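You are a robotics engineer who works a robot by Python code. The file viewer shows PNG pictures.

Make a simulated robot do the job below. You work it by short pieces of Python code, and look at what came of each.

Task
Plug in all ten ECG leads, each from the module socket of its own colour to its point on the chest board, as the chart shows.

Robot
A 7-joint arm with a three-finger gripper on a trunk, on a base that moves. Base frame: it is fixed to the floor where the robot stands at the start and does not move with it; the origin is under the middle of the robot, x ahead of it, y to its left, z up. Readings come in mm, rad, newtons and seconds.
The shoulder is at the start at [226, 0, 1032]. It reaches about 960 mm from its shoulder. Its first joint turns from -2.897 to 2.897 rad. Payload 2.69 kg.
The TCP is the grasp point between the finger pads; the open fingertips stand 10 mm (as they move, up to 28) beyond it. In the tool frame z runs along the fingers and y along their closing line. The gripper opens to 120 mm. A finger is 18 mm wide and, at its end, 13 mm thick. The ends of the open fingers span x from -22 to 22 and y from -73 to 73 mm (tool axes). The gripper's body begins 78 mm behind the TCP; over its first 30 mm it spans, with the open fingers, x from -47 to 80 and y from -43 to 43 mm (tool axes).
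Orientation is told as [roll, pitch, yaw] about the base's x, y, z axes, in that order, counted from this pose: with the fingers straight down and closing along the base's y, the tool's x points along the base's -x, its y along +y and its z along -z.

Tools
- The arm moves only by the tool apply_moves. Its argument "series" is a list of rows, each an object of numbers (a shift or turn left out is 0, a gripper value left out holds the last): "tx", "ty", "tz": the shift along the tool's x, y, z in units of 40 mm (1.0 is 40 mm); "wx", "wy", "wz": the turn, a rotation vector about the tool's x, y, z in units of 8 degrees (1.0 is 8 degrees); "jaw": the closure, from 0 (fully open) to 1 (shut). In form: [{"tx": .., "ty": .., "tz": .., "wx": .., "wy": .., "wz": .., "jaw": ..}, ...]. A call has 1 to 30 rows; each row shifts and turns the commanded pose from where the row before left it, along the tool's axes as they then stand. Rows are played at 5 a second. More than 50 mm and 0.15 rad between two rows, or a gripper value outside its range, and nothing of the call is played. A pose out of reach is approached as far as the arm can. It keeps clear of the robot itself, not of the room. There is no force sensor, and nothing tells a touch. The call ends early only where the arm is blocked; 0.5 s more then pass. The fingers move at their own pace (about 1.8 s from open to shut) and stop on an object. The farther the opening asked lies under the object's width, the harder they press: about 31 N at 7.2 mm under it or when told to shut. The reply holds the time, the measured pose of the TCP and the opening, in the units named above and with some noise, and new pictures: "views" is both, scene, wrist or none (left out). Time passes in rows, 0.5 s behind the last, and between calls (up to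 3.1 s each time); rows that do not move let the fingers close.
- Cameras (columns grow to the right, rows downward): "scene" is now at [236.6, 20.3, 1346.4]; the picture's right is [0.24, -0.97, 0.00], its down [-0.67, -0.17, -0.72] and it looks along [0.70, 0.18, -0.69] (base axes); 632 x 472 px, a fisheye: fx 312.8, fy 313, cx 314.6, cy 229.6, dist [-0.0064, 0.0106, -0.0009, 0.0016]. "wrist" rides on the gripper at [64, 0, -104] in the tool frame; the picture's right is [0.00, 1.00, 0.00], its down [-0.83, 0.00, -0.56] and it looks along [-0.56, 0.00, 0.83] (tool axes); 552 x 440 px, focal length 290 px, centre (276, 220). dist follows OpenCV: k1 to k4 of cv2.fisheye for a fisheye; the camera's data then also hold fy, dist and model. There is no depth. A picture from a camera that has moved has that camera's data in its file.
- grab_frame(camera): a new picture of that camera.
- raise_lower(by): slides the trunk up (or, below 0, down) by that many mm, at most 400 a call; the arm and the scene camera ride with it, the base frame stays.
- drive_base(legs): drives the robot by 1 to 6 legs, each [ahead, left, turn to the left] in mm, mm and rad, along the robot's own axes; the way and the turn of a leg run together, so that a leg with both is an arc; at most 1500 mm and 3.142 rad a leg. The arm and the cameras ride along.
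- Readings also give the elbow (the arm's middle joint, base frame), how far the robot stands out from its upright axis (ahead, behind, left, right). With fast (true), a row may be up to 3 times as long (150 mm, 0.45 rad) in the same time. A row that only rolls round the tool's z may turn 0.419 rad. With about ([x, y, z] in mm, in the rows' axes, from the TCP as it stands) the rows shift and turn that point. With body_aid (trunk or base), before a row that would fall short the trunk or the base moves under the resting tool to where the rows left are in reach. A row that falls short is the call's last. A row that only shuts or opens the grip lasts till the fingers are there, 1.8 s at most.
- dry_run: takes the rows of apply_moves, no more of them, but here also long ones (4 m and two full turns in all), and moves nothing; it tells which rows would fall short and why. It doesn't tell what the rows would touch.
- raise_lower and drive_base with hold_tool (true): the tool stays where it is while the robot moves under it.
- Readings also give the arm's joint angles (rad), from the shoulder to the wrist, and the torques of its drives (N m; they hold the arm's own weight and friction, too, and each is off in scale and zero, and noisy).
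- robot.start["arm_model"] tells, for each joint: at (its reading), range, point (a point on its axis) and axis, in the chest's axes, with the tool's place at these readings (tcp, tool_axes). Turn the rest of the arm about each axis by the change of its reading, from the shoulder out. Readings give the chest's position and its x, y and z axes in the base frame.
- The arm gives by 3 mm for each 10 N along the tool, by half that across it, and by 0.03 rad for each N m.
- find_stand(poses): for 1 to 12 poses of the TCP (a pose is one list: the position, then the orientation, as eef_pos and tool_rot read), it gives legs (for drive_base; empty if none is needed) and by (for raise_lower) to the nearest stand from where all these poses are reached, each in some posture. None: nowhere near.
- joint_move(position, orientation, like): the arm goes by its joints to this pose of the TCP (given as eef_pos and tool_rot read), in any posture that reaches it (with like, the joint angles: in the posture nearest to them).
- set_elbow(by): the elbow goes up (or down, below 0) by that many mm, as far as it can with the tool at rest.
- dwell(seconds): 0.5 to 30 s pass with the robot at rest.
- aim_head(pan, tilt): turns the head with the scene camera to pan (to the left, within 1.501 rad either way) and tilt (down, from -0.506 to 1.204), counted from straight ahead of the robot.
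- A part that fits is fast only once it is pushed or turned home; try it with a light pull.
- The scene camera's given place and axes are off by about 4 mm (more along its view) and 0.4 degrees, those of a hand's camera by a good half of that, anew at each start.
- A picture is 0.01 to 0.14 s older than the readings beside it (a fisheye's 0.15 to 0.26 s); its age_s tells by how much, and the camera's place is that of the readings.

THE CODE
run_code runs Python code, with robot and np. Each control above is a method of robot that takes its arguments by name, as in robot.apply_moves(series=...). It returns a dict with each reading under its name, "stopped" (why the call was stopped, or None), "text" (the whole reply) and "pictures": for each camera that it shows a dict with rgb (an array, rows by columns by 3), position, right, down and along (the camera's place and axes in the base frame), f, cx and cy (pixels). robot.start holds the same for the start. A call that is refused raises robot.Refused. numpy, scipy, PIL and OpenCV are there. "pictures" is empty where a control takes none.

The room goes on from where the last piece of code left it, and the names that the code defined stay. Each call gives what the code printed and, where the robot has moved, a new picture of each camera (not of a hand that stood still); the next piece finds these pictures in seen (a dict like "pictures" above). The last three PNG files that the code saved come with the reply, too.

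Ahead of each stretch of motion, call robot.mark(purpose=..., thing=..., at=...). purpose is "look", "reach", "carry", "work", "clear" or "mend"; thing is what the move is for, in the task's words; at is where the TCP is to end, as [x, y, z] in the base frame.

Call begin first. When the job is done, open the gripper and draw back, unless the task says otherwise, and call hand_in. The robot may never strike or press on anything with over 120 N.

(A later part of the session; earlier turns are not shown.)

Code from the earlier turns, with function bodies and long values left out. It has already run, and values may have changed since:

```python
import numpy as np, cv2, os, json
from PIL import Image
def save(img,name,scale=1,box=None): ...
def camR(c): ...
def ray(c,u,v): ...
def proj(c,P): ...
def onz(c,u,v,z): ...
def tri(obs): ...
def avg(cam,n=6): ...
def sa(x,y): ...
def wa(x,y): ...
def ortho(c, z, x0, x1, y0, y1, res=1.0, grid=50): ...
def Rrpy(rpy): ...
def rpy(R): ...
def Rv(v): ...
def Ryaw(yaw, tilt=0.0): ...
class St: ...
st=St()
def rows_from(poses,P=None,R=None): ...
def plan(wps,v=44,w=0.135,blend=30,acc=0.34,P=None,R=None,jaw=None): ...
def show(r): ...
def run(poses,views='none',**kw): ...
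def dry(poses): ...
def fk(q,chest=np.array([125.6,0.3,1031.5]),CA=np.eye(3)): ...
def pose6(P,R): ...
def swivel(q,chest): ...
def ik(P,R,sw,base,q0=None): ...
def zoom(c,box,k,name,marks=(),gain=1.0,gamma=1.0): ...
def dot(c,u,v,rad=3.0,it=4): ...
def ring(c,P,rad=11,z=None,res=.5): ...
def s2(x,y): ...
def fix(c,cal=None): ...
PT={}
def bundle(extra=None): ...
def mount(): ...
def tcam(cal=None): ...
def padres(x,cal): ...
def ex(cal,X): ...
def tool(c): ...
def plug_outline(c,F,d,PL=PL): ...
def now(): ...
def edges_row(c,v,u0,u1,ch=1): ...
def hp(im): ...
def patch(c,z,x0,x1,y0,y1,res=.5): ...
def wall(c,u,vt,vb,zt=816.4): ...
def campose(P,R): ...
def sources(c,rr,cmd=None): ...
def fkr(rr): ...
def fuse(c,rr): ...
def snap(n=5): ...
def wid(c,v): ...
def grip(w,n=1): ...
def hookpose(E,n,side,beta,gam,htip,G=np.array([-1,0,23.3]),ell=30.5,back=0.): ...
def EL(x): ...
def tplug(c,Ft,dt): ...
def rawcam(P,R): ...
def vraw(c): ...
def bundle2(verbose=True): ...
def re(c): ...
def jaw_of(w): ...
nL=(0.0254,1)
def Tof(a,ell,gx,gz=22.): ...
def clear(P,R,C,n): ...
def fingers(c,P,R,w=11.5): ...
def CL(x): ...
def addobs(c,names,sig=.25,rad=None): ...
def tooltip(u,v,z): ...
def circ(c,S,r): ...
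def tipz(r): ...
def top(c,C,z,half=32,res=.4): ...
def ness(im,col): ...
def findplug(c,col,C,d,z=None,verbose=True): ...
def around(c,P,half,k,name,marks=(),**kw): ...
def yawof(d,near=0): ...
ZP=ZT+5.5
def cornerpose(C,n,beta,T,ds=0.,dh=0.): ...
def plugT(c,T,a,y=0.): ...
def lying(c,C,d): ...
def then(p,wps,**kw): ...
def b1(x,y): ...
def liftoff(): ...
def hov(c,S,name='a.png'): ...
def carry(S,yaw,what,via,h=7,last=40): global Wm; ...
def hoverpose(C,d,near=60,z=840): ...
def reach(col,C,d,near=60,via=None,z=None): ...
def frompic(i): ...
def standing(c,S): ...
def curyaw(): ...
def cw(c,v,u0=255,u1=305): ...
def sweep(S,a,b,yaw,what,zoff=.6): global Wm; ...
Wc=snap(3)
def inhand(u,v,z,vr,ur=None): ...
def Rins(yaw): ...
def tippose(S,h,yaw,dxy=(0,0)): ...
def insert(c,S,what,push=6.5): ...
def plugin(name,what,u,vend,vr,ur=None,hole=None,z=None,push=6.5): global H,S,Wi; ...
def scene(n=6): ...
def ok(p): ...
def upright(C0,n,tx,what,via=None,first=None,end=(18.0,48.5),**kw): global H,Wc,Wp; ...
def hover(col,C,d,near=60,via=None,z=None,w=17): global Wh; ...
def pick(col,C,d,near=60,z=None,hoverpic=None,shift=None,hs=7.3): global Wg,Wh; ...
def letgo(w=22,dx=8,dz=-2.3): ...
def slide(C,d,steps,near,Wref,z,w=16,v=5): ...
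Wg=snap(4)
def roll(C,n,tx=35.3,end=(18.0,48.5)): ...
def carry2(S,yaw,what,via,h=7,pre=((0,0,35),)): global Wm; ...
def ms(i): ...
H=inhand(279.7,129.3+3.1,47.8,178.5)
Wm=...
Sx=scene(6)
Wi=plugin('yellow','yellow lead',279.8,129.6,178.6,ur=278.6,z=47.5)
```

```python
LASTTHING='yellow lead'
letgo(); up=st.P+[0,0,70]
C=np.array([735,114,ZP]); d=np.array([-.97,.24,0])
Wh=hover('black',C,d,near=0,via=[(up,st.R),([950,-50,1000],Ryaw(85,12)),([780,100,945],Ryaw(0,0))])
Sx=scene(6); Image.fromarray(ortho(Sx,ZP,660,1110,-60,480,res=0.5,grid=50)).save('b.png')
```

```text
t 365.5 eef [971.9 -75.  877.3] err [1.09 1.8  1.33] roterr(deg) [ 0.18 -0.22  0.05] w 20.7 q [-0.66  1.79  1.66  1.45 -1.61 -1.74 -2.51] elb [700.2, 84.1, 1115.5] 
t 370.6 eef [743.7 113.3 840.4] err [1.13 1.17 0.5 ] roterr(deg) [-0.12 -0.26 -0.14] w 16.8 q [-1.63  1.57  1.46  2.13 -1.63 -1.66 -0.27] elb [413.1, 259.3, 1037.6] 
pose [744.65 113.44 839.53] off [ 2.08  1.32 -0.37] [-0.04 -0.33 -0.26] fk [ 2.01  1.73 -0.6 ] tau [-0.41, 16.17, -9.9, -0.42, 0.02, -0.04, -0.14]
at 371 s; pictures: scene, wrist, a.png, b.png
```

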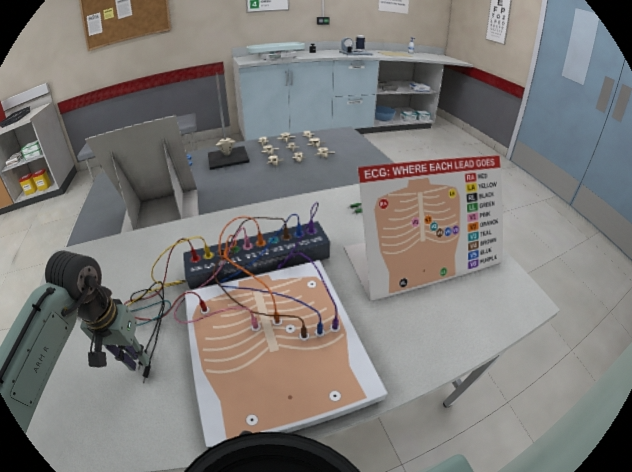

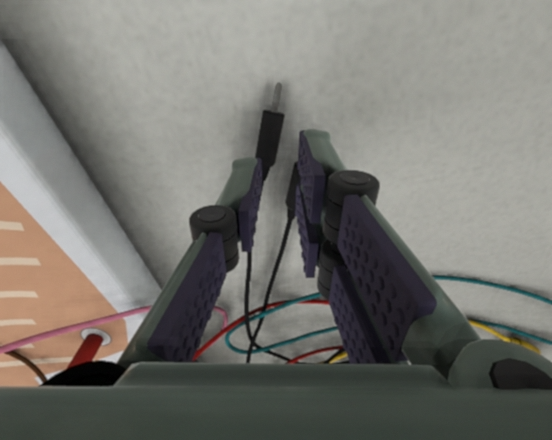

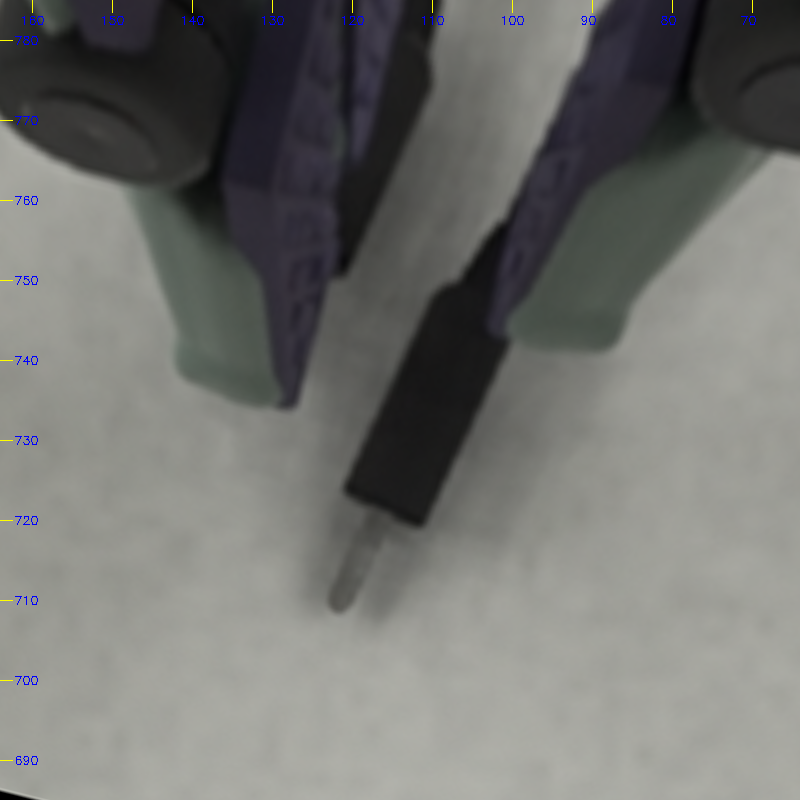

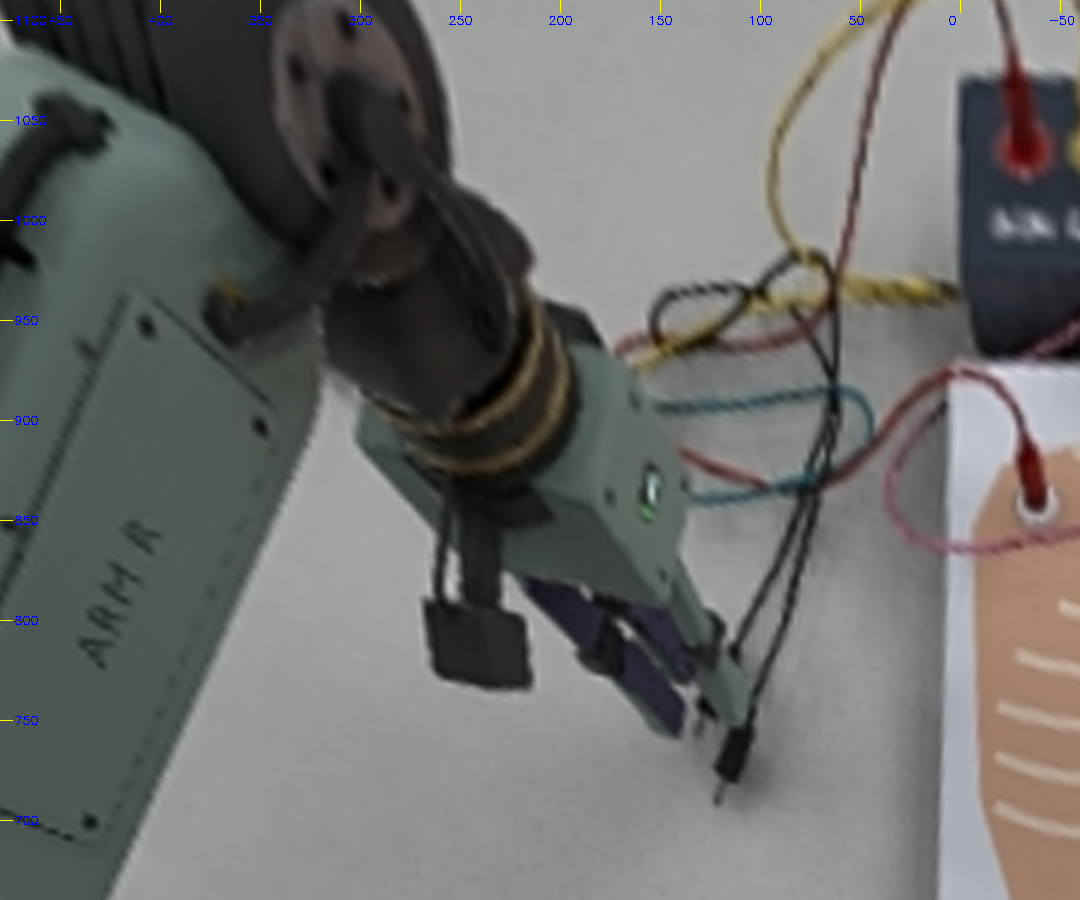

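```python
C,d=findplug(Wh,'black',np.array([734,110.5,0.]),np.array([-.905,.42,0]),ZP)
if np.linalg.norm(C[:2]-[734,110.5])>2.5: C,d=np.array([734,110.5,ZP]),np.array([-.907,.421,0])
W=slide(C,d,[(13,-2,.3),(13,-8.5,.3),(10,-6.8,.3),(-8.5,-6.8,0)],0,Wh,ZP,w=15.5)
Cg=W['P']+W['R']@[9.3,0,21.4]
zoom(W,(215,75,345,235),6,'a.png',marks=lying(W,Cg,W['R'][:,0]),gamma=.5)
```

```text
black centre [733.57 110.68] dir 155.4 rms 0.34
t 373.3 eef [739.5 103.2 808.2] err [ 2.29  3.04 -0.47] roterr(deg) [-0.09 -0.46 -0.16] w 16.1 q [-1.63  1.55  1.51  2.17 -1.58 -1.63 -0.11] elb [411.6, 260.6, 1021.6] 
pose [739.81 102.66 808.65] off [ 2.59  2.49 -0.03] [-0.1  -0.41 -0.22] fk [ 2.04  2.73 -0.15] tau [-0.34, 16.0, -10.25, -0.08, 0.06, -0.02, -0.18]
at 373 s; pictures: scene, wrist, a.png
```

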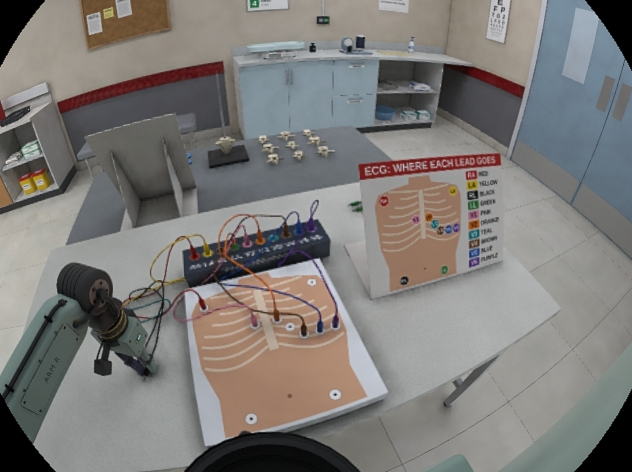

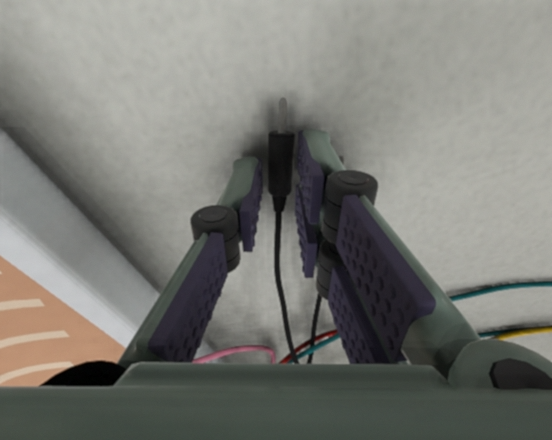

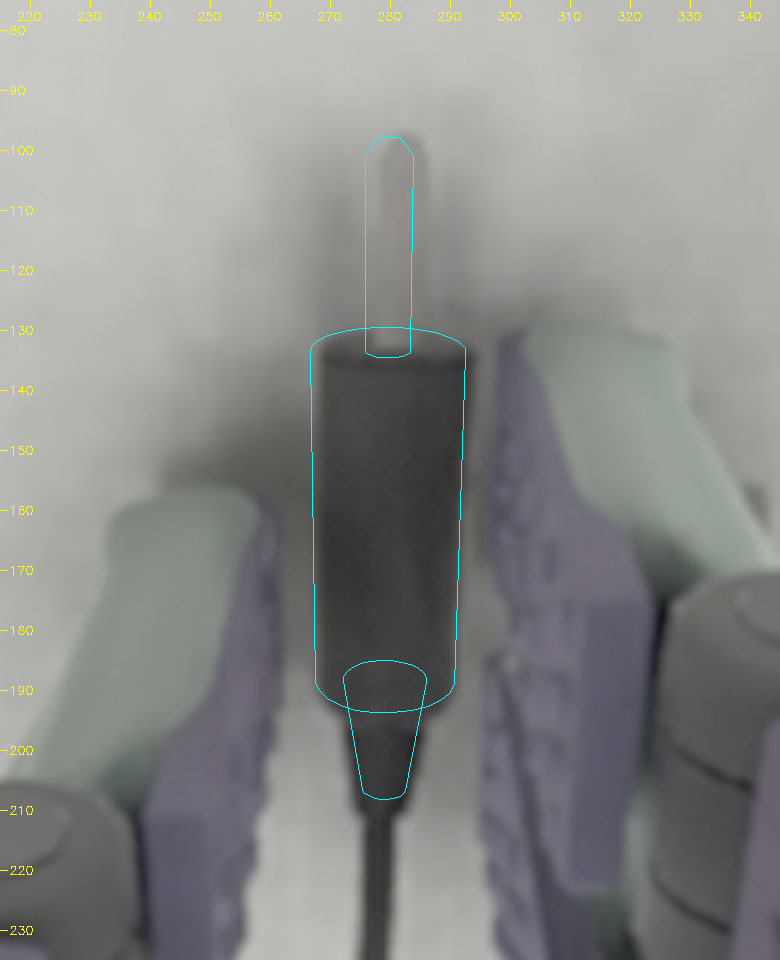

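```python
r=run([(st.P,st.R,jaw_of(8.3))])
if 10.5<r['grip_width']<13.2:
    Tm=upright(CL(742),nL,(35.2,22.6),'black lead',first=[(st.P+[0,-3,26],None),([738,65,850],Ryaw(50,10))])
    zoom(Wc,(250,105,310,210),8,'b.png',gamma=0.4)
```

```text
t 374.0 eef [739.4 103.2 808.3] err [ 2.19  3.04 -0.37] roterr(deg) [-0.09 -0.46 -0.16] w 12.0 q [-1.63  1.55  1.51  2.17 -1.58 -1.63 -0.11] elb [411.6, 260.6, 1021.6] 
t 378.0 eef [745.2  29.4 821.3] err [ 2.49  1.13 -0.34] roterr(deg) [ 0.33 -0.53 -0.26] w 11.5 q [-1.27  1.8   1.64  2.35 -1.46 -1.73 -2.61] elb [535.2, 220.0, 1108.1] 
pose [744.1   30.34 821.23] off [ 1.39  2.06 -0.41] [ 0.32 -0.46 -0.27] fk [ 1.14  1.95 -1.32] tau [-1.07, 14.5, -9.01, -0.87, 0.43, -0.68, -0.06]
corr [ 1.11  1.65 -0.81]
t 380.6 eef [744.5  36.2 821.8] err [2.7  1.9  1.68] roterr(deg) [ 0.24 -0.53 -0.14] w 12.0 q [-1.64  1.45  1.47  2.11 -1.87 -1.54 -2.03] elb [412.8, 257.5, 988.4] 
pose [743.44  36.44 821.68] off [1.64 2.14 1.56] [ 0.14 -0.49 -0.1 ] fk [1.52 2.43 1.87] tau [0.33, 14.53, -9.62, 1.54, -0.99, 0.5, -0.15]
corner in tool [16.99  0.79 49.12]
at 381 s; pictures: scene, wrist, a.png, b.png
```

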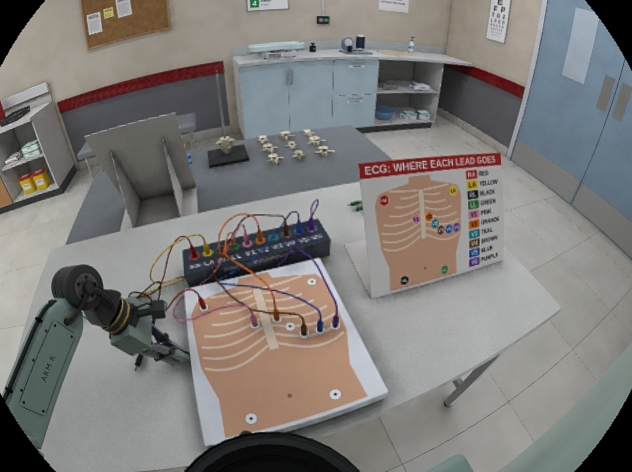

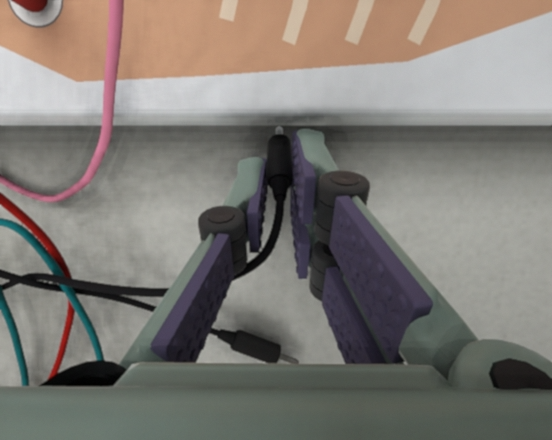

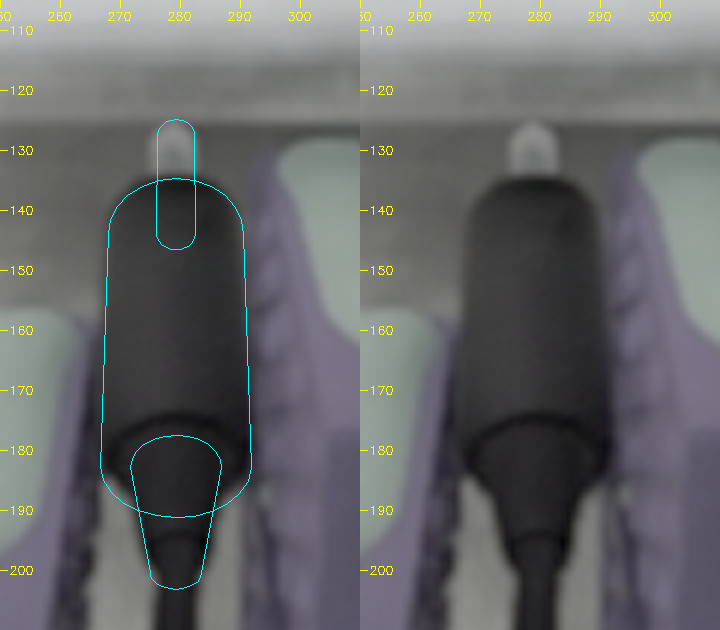

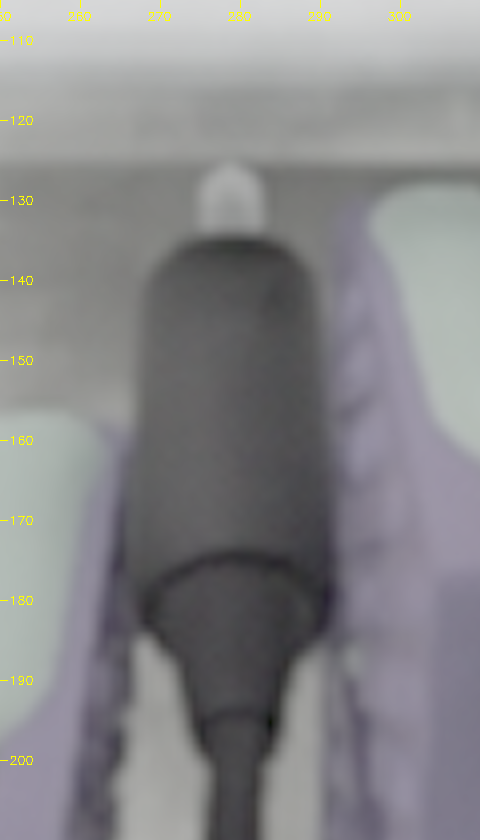

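```python
H=inhand(279.0,125.4+3.1,48.0,174.7); print(H)
Wm=carry2(PT['black'],100,'black lead',[([775,50,905],Ryaw(90,-5)),([900,-5,985],Ryaw(96,12))],pre=((6,18,88),(9,2,32)))
zoom(Wm,(250,90,310,205),7,'b.png',gamma=0.4)
```

```text
{'T': array([16.53, -0.15, 48.  ]), 'a': np.float64(17.8), 'fy': 0.0}
t 384.0 eef [ 971.7 -107.7  904.8] err [ 0.97 -0.92  2.76] roterr(deg) [ 0.24 -0.29 -0.35] w 12.0 q [-0.58  1.88  1.67  1.39 -1.7  -1.78 -2.52] elb [709.4, 53.2, 1130.7] 
pose [ 971.66 -106.95  904.57] off [ 0.93 -0.17  2.54] [ 0.25 -0.25 -0.37] fk [1.11 0.18 2.69] tau [-0.07, 22.73, -9.5, -2.54, 0.23, -0.37, -0.11]
socket px [281.24 116.39]
at 384 s; pictures: scene, wrist, a.png, b.png
```

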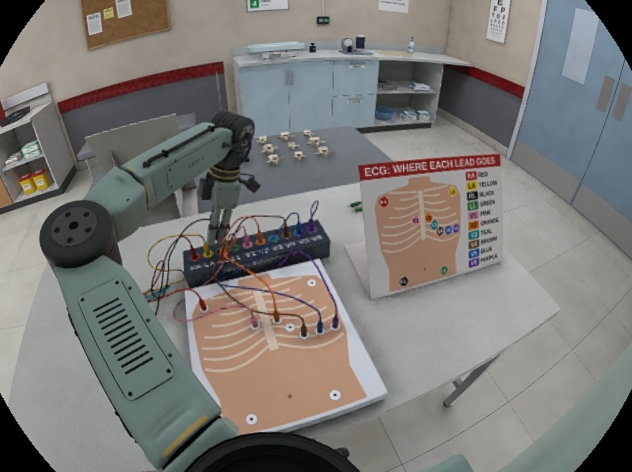

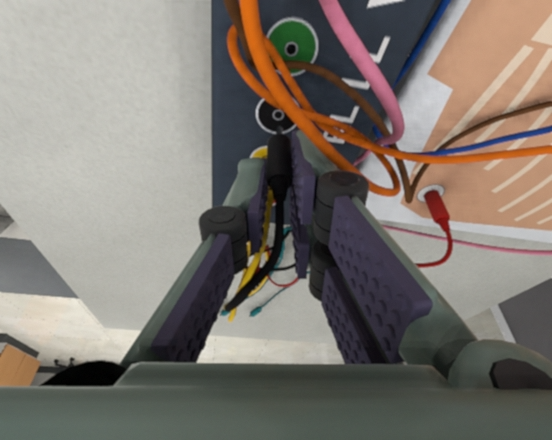

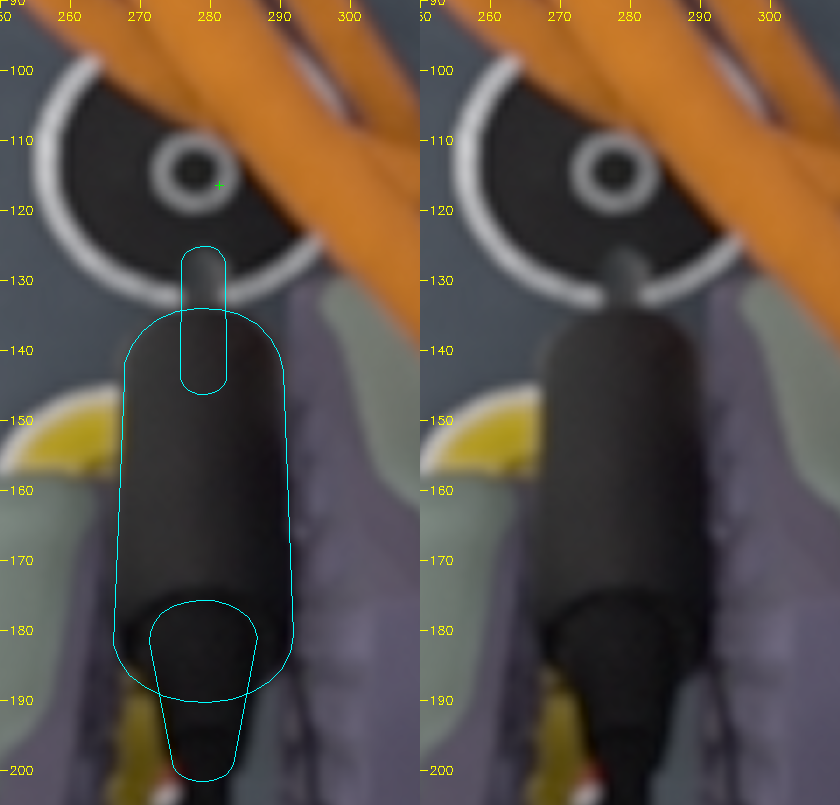

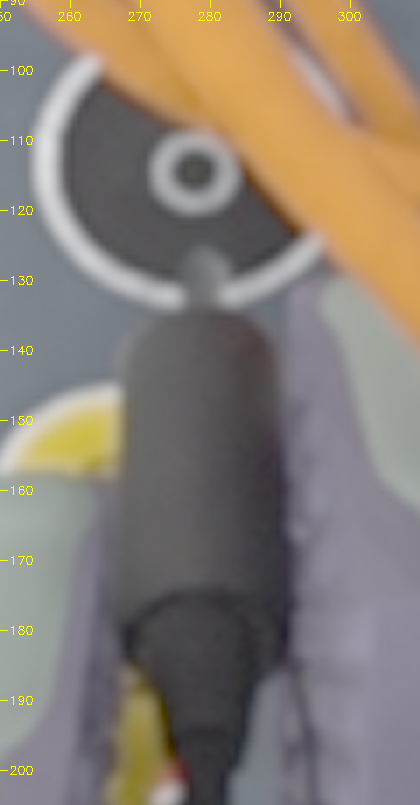

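```python
Wi=plugin('black','black lead',279.2,125.3,174.8,ur=278.5,hole=(277.9,114.5),z=47.7)
zoom(Wi,(240,100,320,205),7,'b.png',gamma=0.4)
```

```text
{'T': array([16.67, -0.05, 47.7 ]), 'a': np.float64(17.8), 'fy': np.float64(0.007761208839788095)}
S [ 973.01 -108.59  842.68] [ 1.95 -0.79  0.  ]
tip err [-0.87  0.6  11.38]
t 385.4 eef [ 973.4 -108.4  888. ] err [ 2.19 -0.94  2.84] roterr(deg) [-0.16  0.04 -0.08] w 12.0 q [-0.58  1.85  1.68  1.4  -1.68 -1.76 -2.53] elb [709.9, 55.8, 1120.2] 
  first push: tip [-0.63  0.16 -5.73]
t 386.3 eef [ 972.1 -107.4  879.8] err [0.89 0.06 8.04] roterr(deg) [-0.02 -0.44  0.16] w 12.0 q [-0.58  1.84  1.69  1.41 -1.67 -1.75 -2.55] elb [710.0, 57.1, 1119.0] 
  pressed: tip [  0.01   0.31 -13.66] force ~ 17.3
t 387.0 eef [ 972.3 -107.4  879.8] err [1.09 0.06 0.51] roterr(deg) [-0.12 -0.18  0.02] w 12.0 q [-0.58  1.84  1.68  1.41 -1.67 -1.76 -2.54] elb [710.0, 57.1, 1119.0] 
  pulled: tip [ -0.16  -2.14 -14.26]
pose [ 971.88 -107.95  879.68] off [ 0.67 -0.49  0.39] [-0.11 -0.18 -0.02] fk [ 1.   -1.66 -0.21] tau [-1.33, 22.14, -9.64, -2.57, 0.47, -0.5, -0.07]
at 387 s; pictures: scene, wrist, a.png, b.png
```

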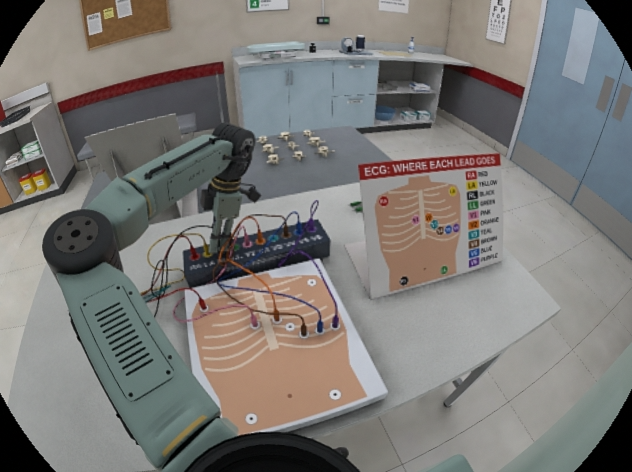

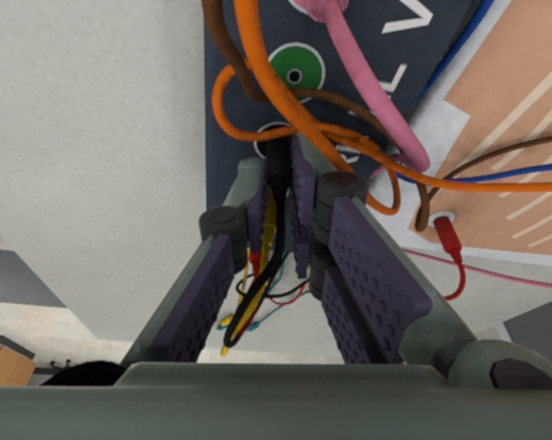

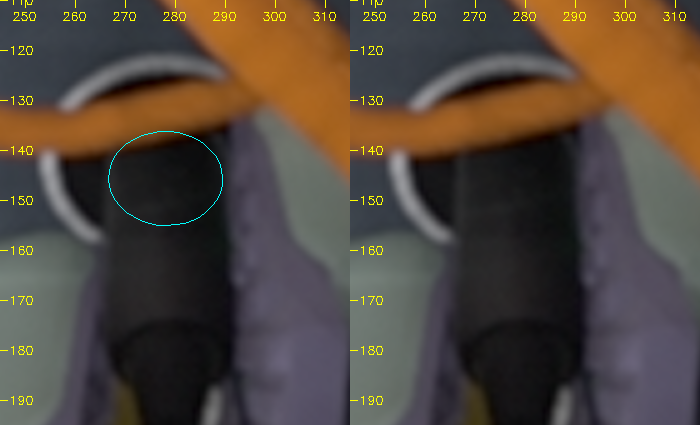

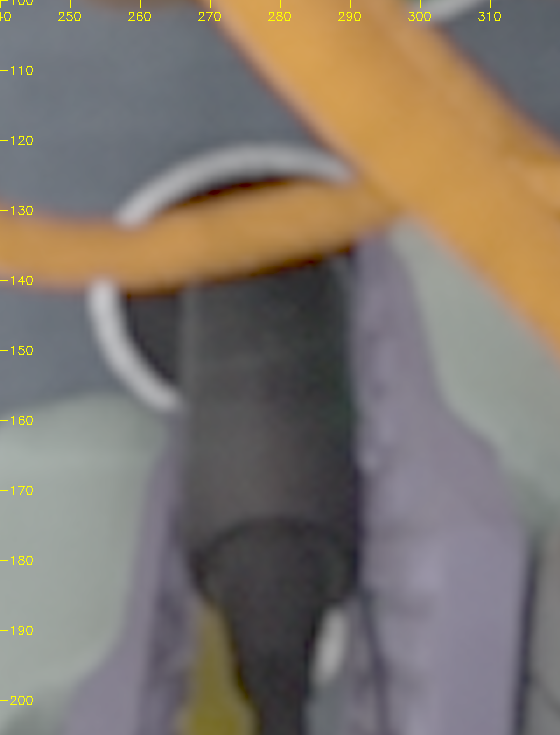

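```python
LASTTHING='black lead'
letgo(); up=st.P+[2,2,72]
C=np.array([785,112,ZP]); d=np.array([-.92,.39,0])
Wh=hover('black',C,d,near=0,via=[(up,st.R),([950,-80,1005],Ryaw(85,12)),([815,95,960],Ryaw(-8,0))],z=ZP+15)
Sx=scene(6); Image.fromarray(ortho(Sx,ZP,660,1110,-60,480,res=0.5,grid=50)).save('b.png')
Image.fromarray(ortho(Wh,ZP,720,900,20,200,res=.2,grid=10)).save('a.png')
```

```text
t 387.7 eef [ 972.9 -107.3  877.6] err [1.69 0.16 0.61] roterr(deg) [ 0.36 -0.26  0.08] w 20.4 q [-0.58  1.83  1.69  1.41 -1.67 -1.76 -2.55] elb [707.8, 58.3, 1117.4] 
t 392.3 eef [794.9 110.  855. ] err [2.72 1.04 0.1 ] roterr(deg) [ 0.05 -0.46 -0.12] w 16.3 q [-1.49  1.64  1.45  1.98 -1.68 -1.66 -0.1 ] elb [464.5, 253.7, 1053.0] 
pose [795.3  109.34 854.22] off [ 3.12  0.38 -0.68] [ 0.14 -0.3  -0.13] fk [ 2.88 -0.1  -1.23] tau [0.32, 17.0, -10.33, -0.77, -0.02, -0.03, -0.11]
at 392 s; pictures: scene, wrist, b.png, a.png
```

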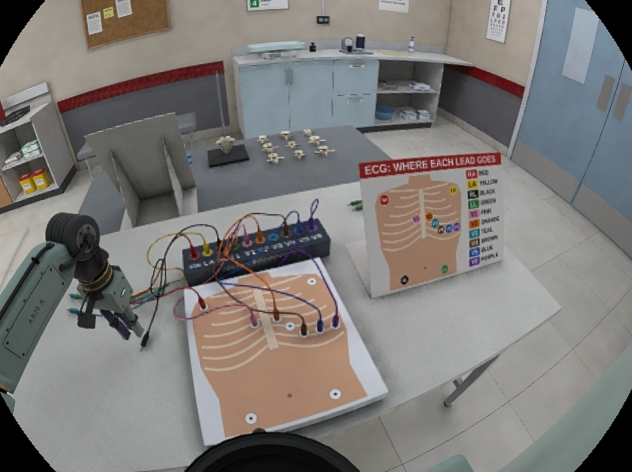

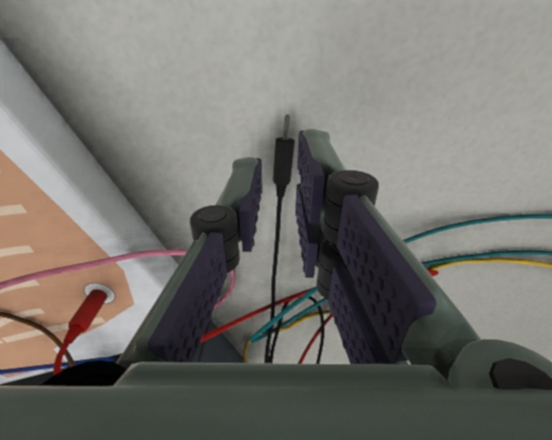

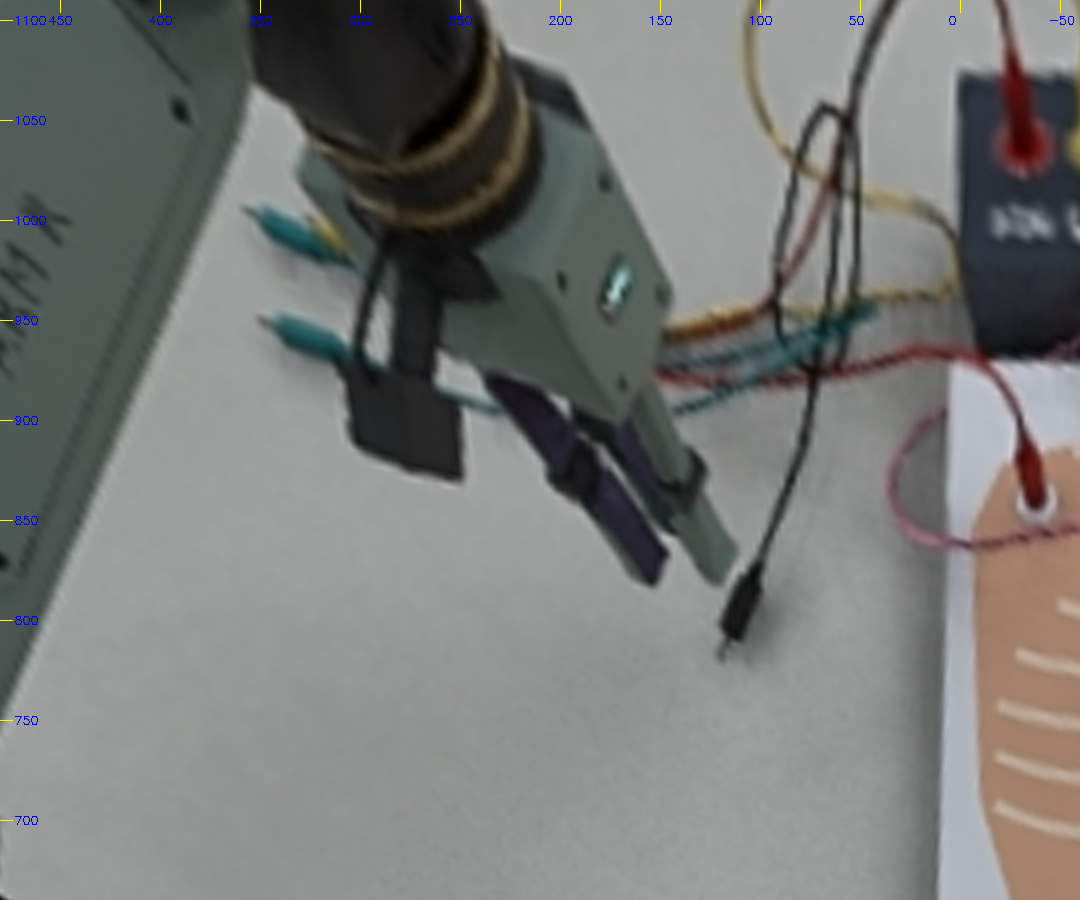

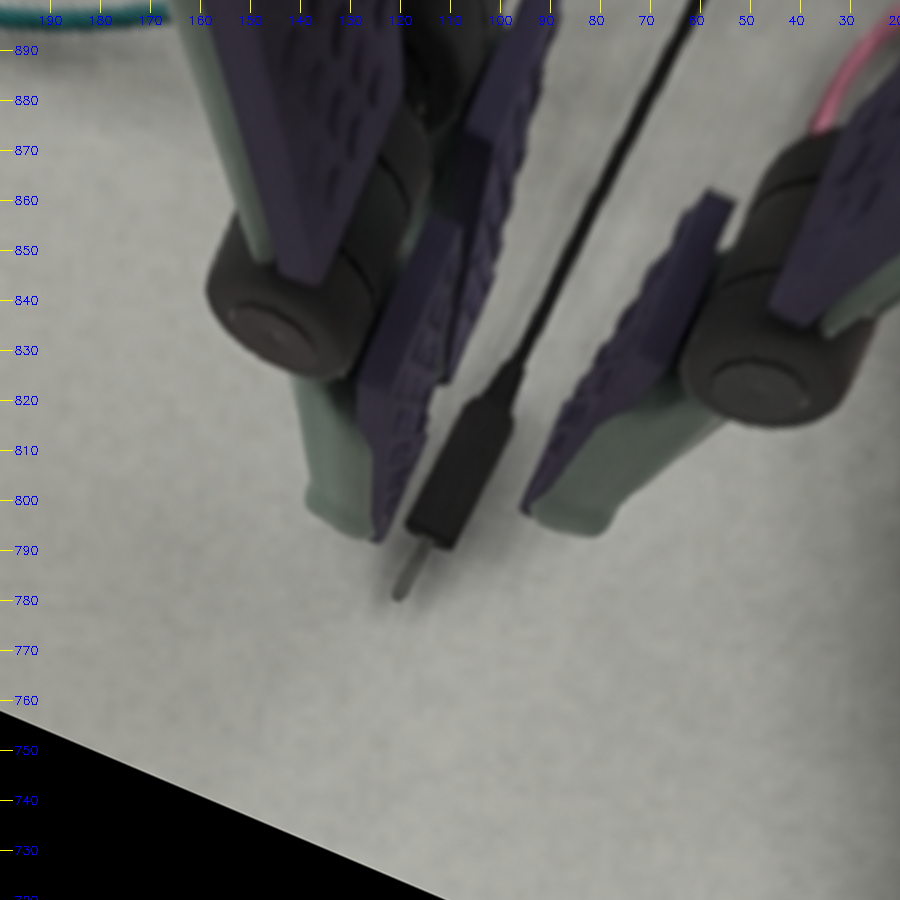

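```python
ct=pick('black',np.array([806,108.3,ZP]),np.array([-.89,.455,0]),near=-25,z=ZP+.3,hoverpic=Wh)
zoom(Wg,(245,75,315,215),6,'c.png',marks=lying(Wg,Wg['P']+Wg['R']@ct,Wg['R'][:,0]),gamma=.45)
```

```text
black centre [804.18 108.51] dir 153.4 rms 0.23
t 394.0 eef [812.6 104.8 810.1] err [2.7  0.33 0.82] roterr(deg) [ 0.05 -0.03 -0.29] w 11.8 q [-1.44  1.58  1.53  1.94 -1.59 -1.6  -0.04] elb [480.7, 246.6, 1031.9] 
pose [812.53 104.88 810.15] off [2.63 0.41 0.87] [ 0.09  0.02 -0.31] fk [2.13 0.61 0.78] tau [-0.34, 18.11, -10.93, -0.09, 0.04, 0.04, -0.12]
plug in tool [ 9.86 -0.59 22.96]
at 394 s; pictures: scene, wrist, b.png, c.png
```

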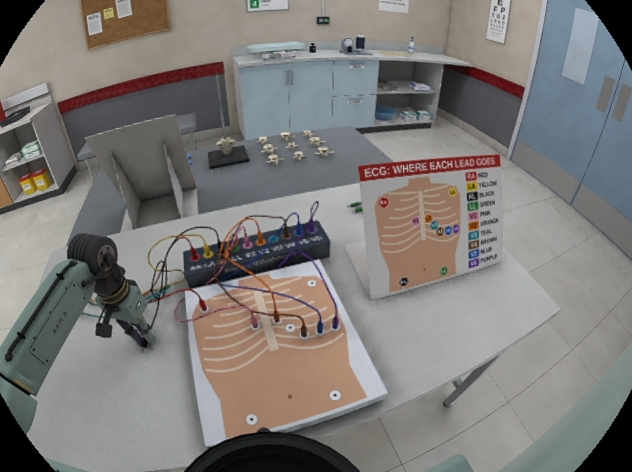

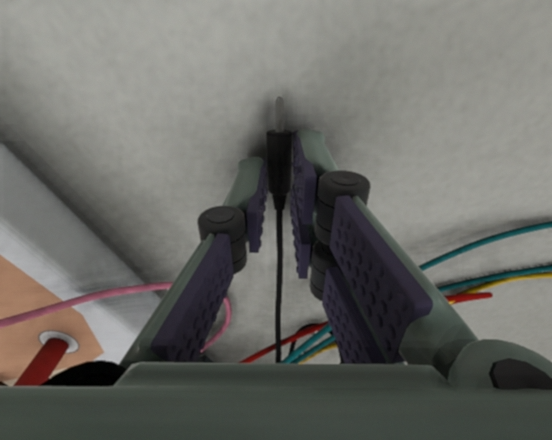

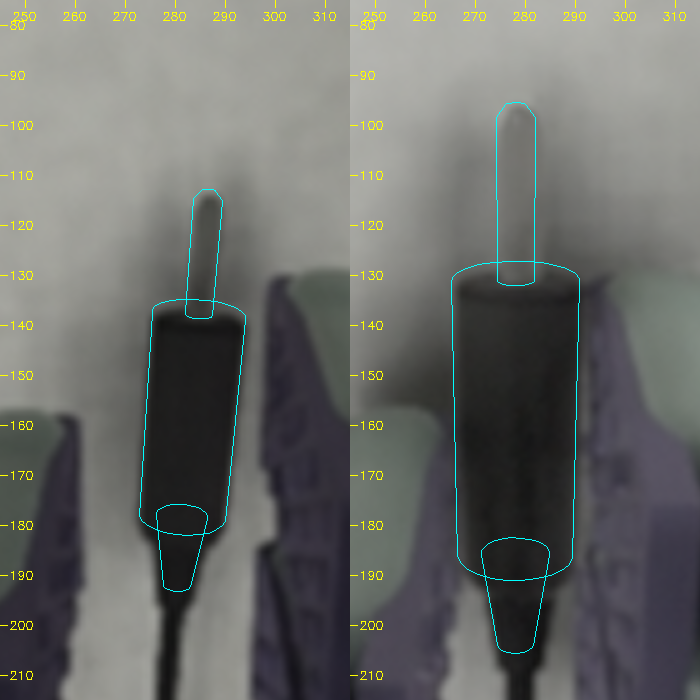

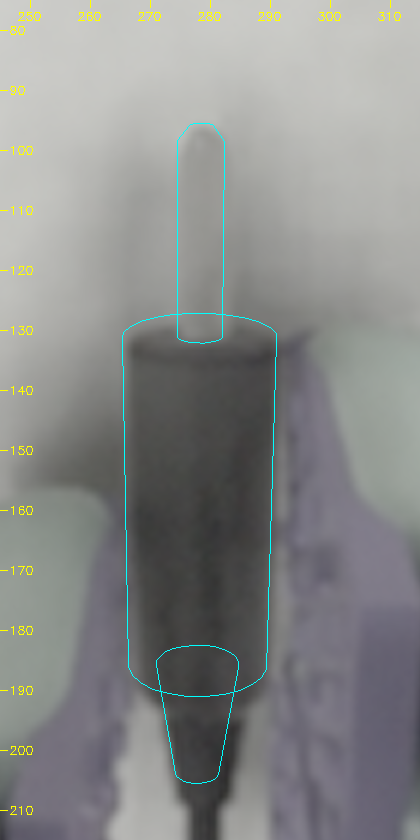

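```python
Tm=upright(CL(750),nL,(35.0,24.5),'black lead',first=[(st.P+[-3,-2,26],None),([765,68,850],Ryaw(50,10))])
zoom(Wc,(250,105,310,210),8,'b.png',gamma=0.4)
print({k:st.last[k] for k in st.last if k not in('pictures','text')})
```

```text
t 398.1 eef [754.3  28.8 823. ] err [ 3.56 -0.11  0.84] roterr(deg) [ 0.23 -0.11 -0.3 ] w 11.8 q [-1.28  1.8   1.64  2.31 -1.49 -1.68 -2.57] elb [534.8, 222.6, 1111.5] 
pose [752.7   29.2  822.97] off [1.96 0.29 0.82] [ 0.2  -0.13 -0.33] fk [1.39 0.29 0.72] tau [-0.7, 15.46, -9.15, -1.21, 0.24, -0.52, -0.05]
corr [1.57 0.23 0.17]
t 400.6 eef [751.7  37.  819.9] err [2.36 1.48 0.76] roterr(deg) [ 0.3  -0.48 -0.28] w 11.8 q [-1.62  1.45  1.49  2.09 -1.86 -1.52 -2.02] elb [415.3, 255.8, 994.6] 
pose [750.71  37.6  820.09] off [1.37 2.08 0.95] [ 0.24 -0.42 -0.14] fk [1.51 2.14 0.95] tau [0.72, 16.45, -10.8, 1.33, -0.91, 0.55, -0.14]
corner in tool [18.92 -0.07 48.15]
{'stopped': None, 'clock': 400.6, 'eef_pos': [751.7, 37.0, 819.9], 'tool_rot': [-0.009, 0.396, 1.537], 'grip_width': 11.8, 'joint angles': [-1.62, 1.45, 1.489, 2.089, -1.861, -1.522, -2.023], 'joint torques': [0.72, 16.45, -10.8, 1.33, -0.91, 0.55, -0.14], 'elbow': [415.3, 255.8, 994.6], "joints allow a turn about the tool's z of": [5.061, -1.047], 'trunk travel left (down, up)': [-609.0, 5.0], 'robot x, y, heading': [169.4, -102.1, -0.001], 'stands out': [628.0, 306.0, 427.0, 306.0], 'chest position': [297.3, -101.0, 1033.2], 'chest axes': [[1.0, -0.0052, -0.0001], [0.0052, 1.0, -0.0001], [0.0001, 0.0001, 1.0]], 'head pan, tilt': [-0.353, 0.7]}
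at 401 s; pictures: scene, wrist, a.png, b.png
```

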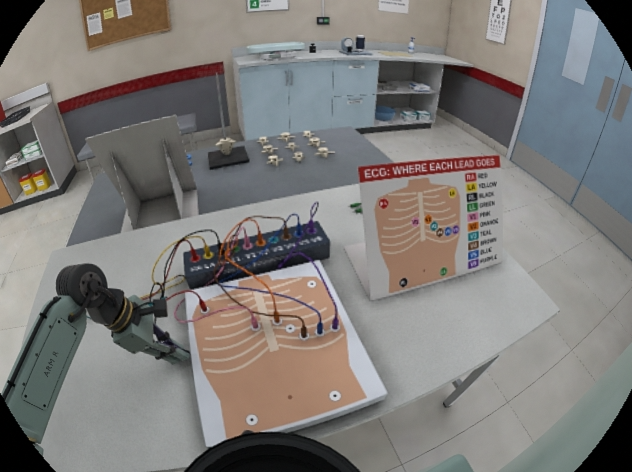

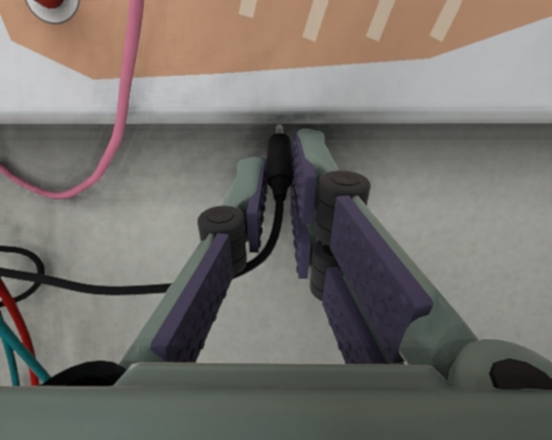

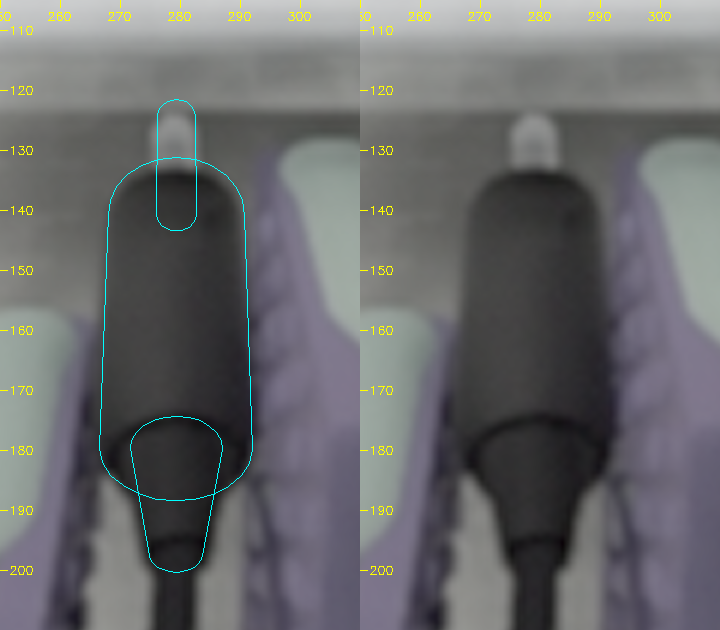

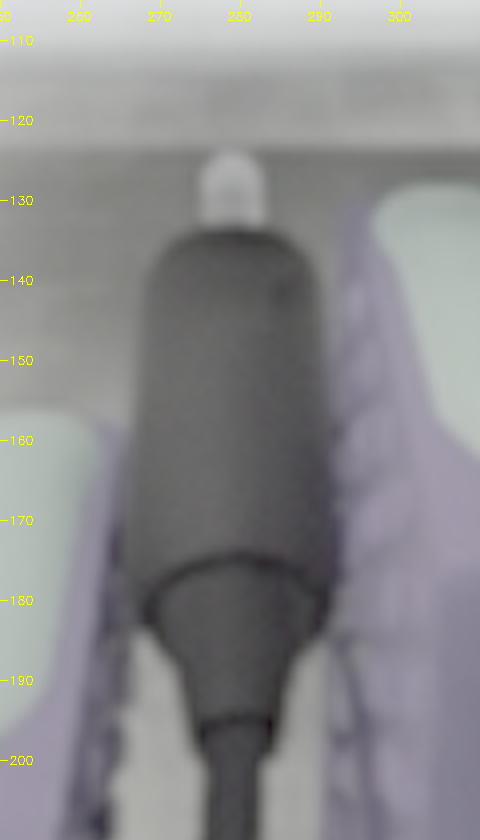

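```python
H=inhand(279.0,123.8+3.1,47.6,174.8); print(H)
def drive(legs):
    r0=st.last; P0=np.array(r0['eef_pos']); h0=r0['robot x, y, heading'][2]; off=P0-st.P
    r=robot.drive_base(legs=legs); st.last=r
    dh=r['robot x, y, heading'][2]-h0; Rz=Rv([0,0,dh])
    st.P=np.array(r['eef_pos'])-Rz@off; st.R=Rz@st.R
    print(r['stopped'],r['robot x, y, heading'],r['eef_pos'],r['stands out']); return r
Ph,Rh=tippose(PT['RL'],7,70)
p=then(liftoff(),[([745,28,885],Ryaw(85,-5)),(Ph+[155,40,32],Rh)],blend=20)
if ok(p):
    robot.mark(purpose='carry',thing='black lead',at=[float(v) for v in Ph])
    run(p); r=drive([[-150,0,0]])
    Sx=scene(6); zoom(Sx,(100,180,360,380),4,'a.png',gamma=.8)
    ok(plan([(Ph+[0,0,20],Rh),(Ph,Rh),(Ph-[0,0,28],Rh)]))
```

```text
{'T': array([17.45, -0.16, 47.6 ]), 'a': np.float64(19.1), 'fy': 0.0}
t 403.0 eef [731.1 -40.6 908.7] err [2.   2.61 0.89] roterr(deg) [ 0.05 -0.31 -0.37] w 11.8 q [-1.26  1.93  1.36  2.42 -1.74 -1.68 -2.4 ] elb [534.9, 206.0, 1167.2] 
None [24.3, -104.2, 0.001] [581.0, -39.3, 909.6] [596.0, 306.0, 377.0, 306.0]
at 405 s; pictures: scene, wrist, a.png
```

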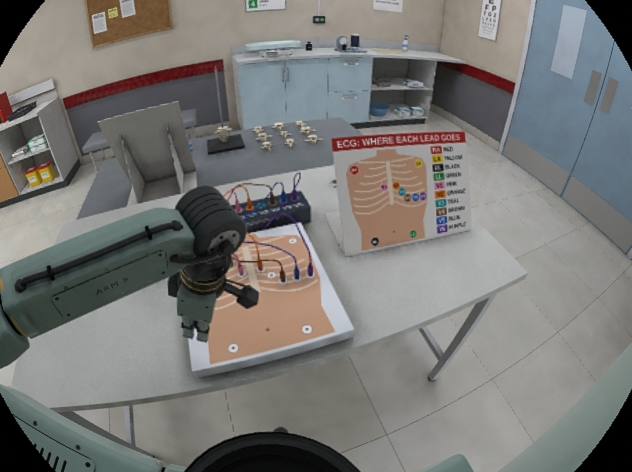

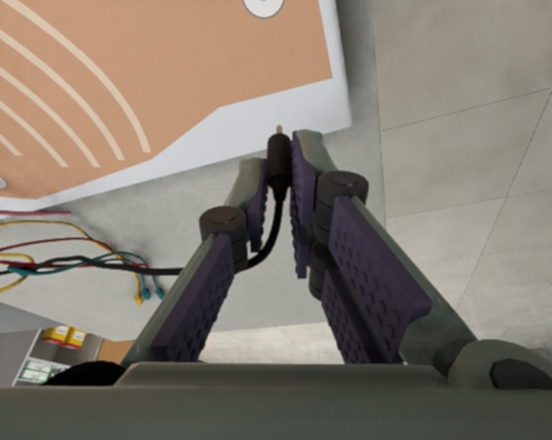

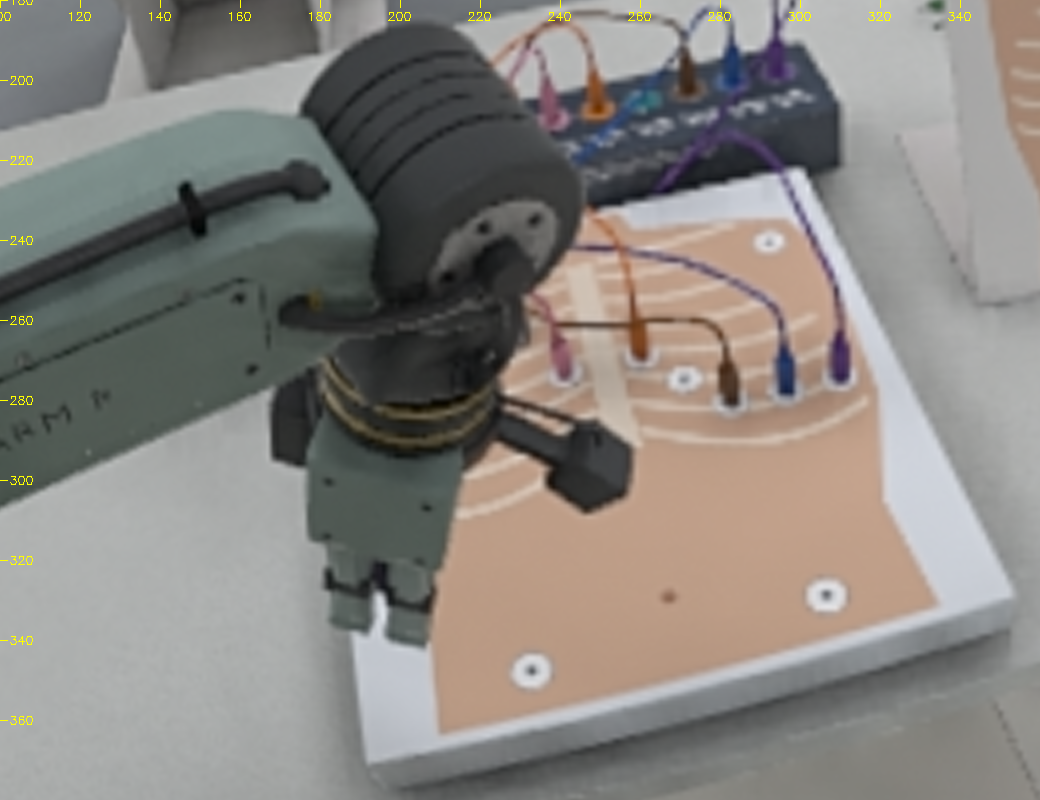

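```python
W=snap(3); print('RL seen',onz(Sx,*dot(Sx,*proj(Sx,PT['RL']),3),816.5)-PT['RL'])
zoom(W,(0,190,200,330),5,'c.png')
p=plan([(Ph+[0,3,14],Rh),(Ph,Rh)],v=20,blend=10)
run(p); Wm=snap(4); hov(Wm,PT['RL'])
```

```text
pose [581.71 -39.48 909.61] off [2.7  2.44 0.9 ] [ 0.06 -0.41 -0.29] fk [3.67 2.45 1.03] tau [-0.95, 12.99, -8.61, -2.77, 0.45, -0.37, -0.15]
RL seen [ 0.44  0.51 -0.02]
t 406.6 eef [576.9 -81.5 875.9] err [2.8  1.71 0.09] roterr(deg) [ 0.16 -0.35 -0.14] w 11.8 q [-1.1   1.92  1.46  2.44 -1.69 -1.65 -2.56] elb [433.3, 182.9, 1159.3] 
pose [577.06 -80.83 875.83] off [2.95 2.38 0.02] [ 0.09 -0.31 -0.09] fk [ 3.51  2.33 -0.28] tau [0.02, 12.79, -7.88, -2.6, 0.22, -0.54, -0.11]
socket px [283.39 111.08]
at 407 s; pictures: scene, wrist, c.png, a.png
```

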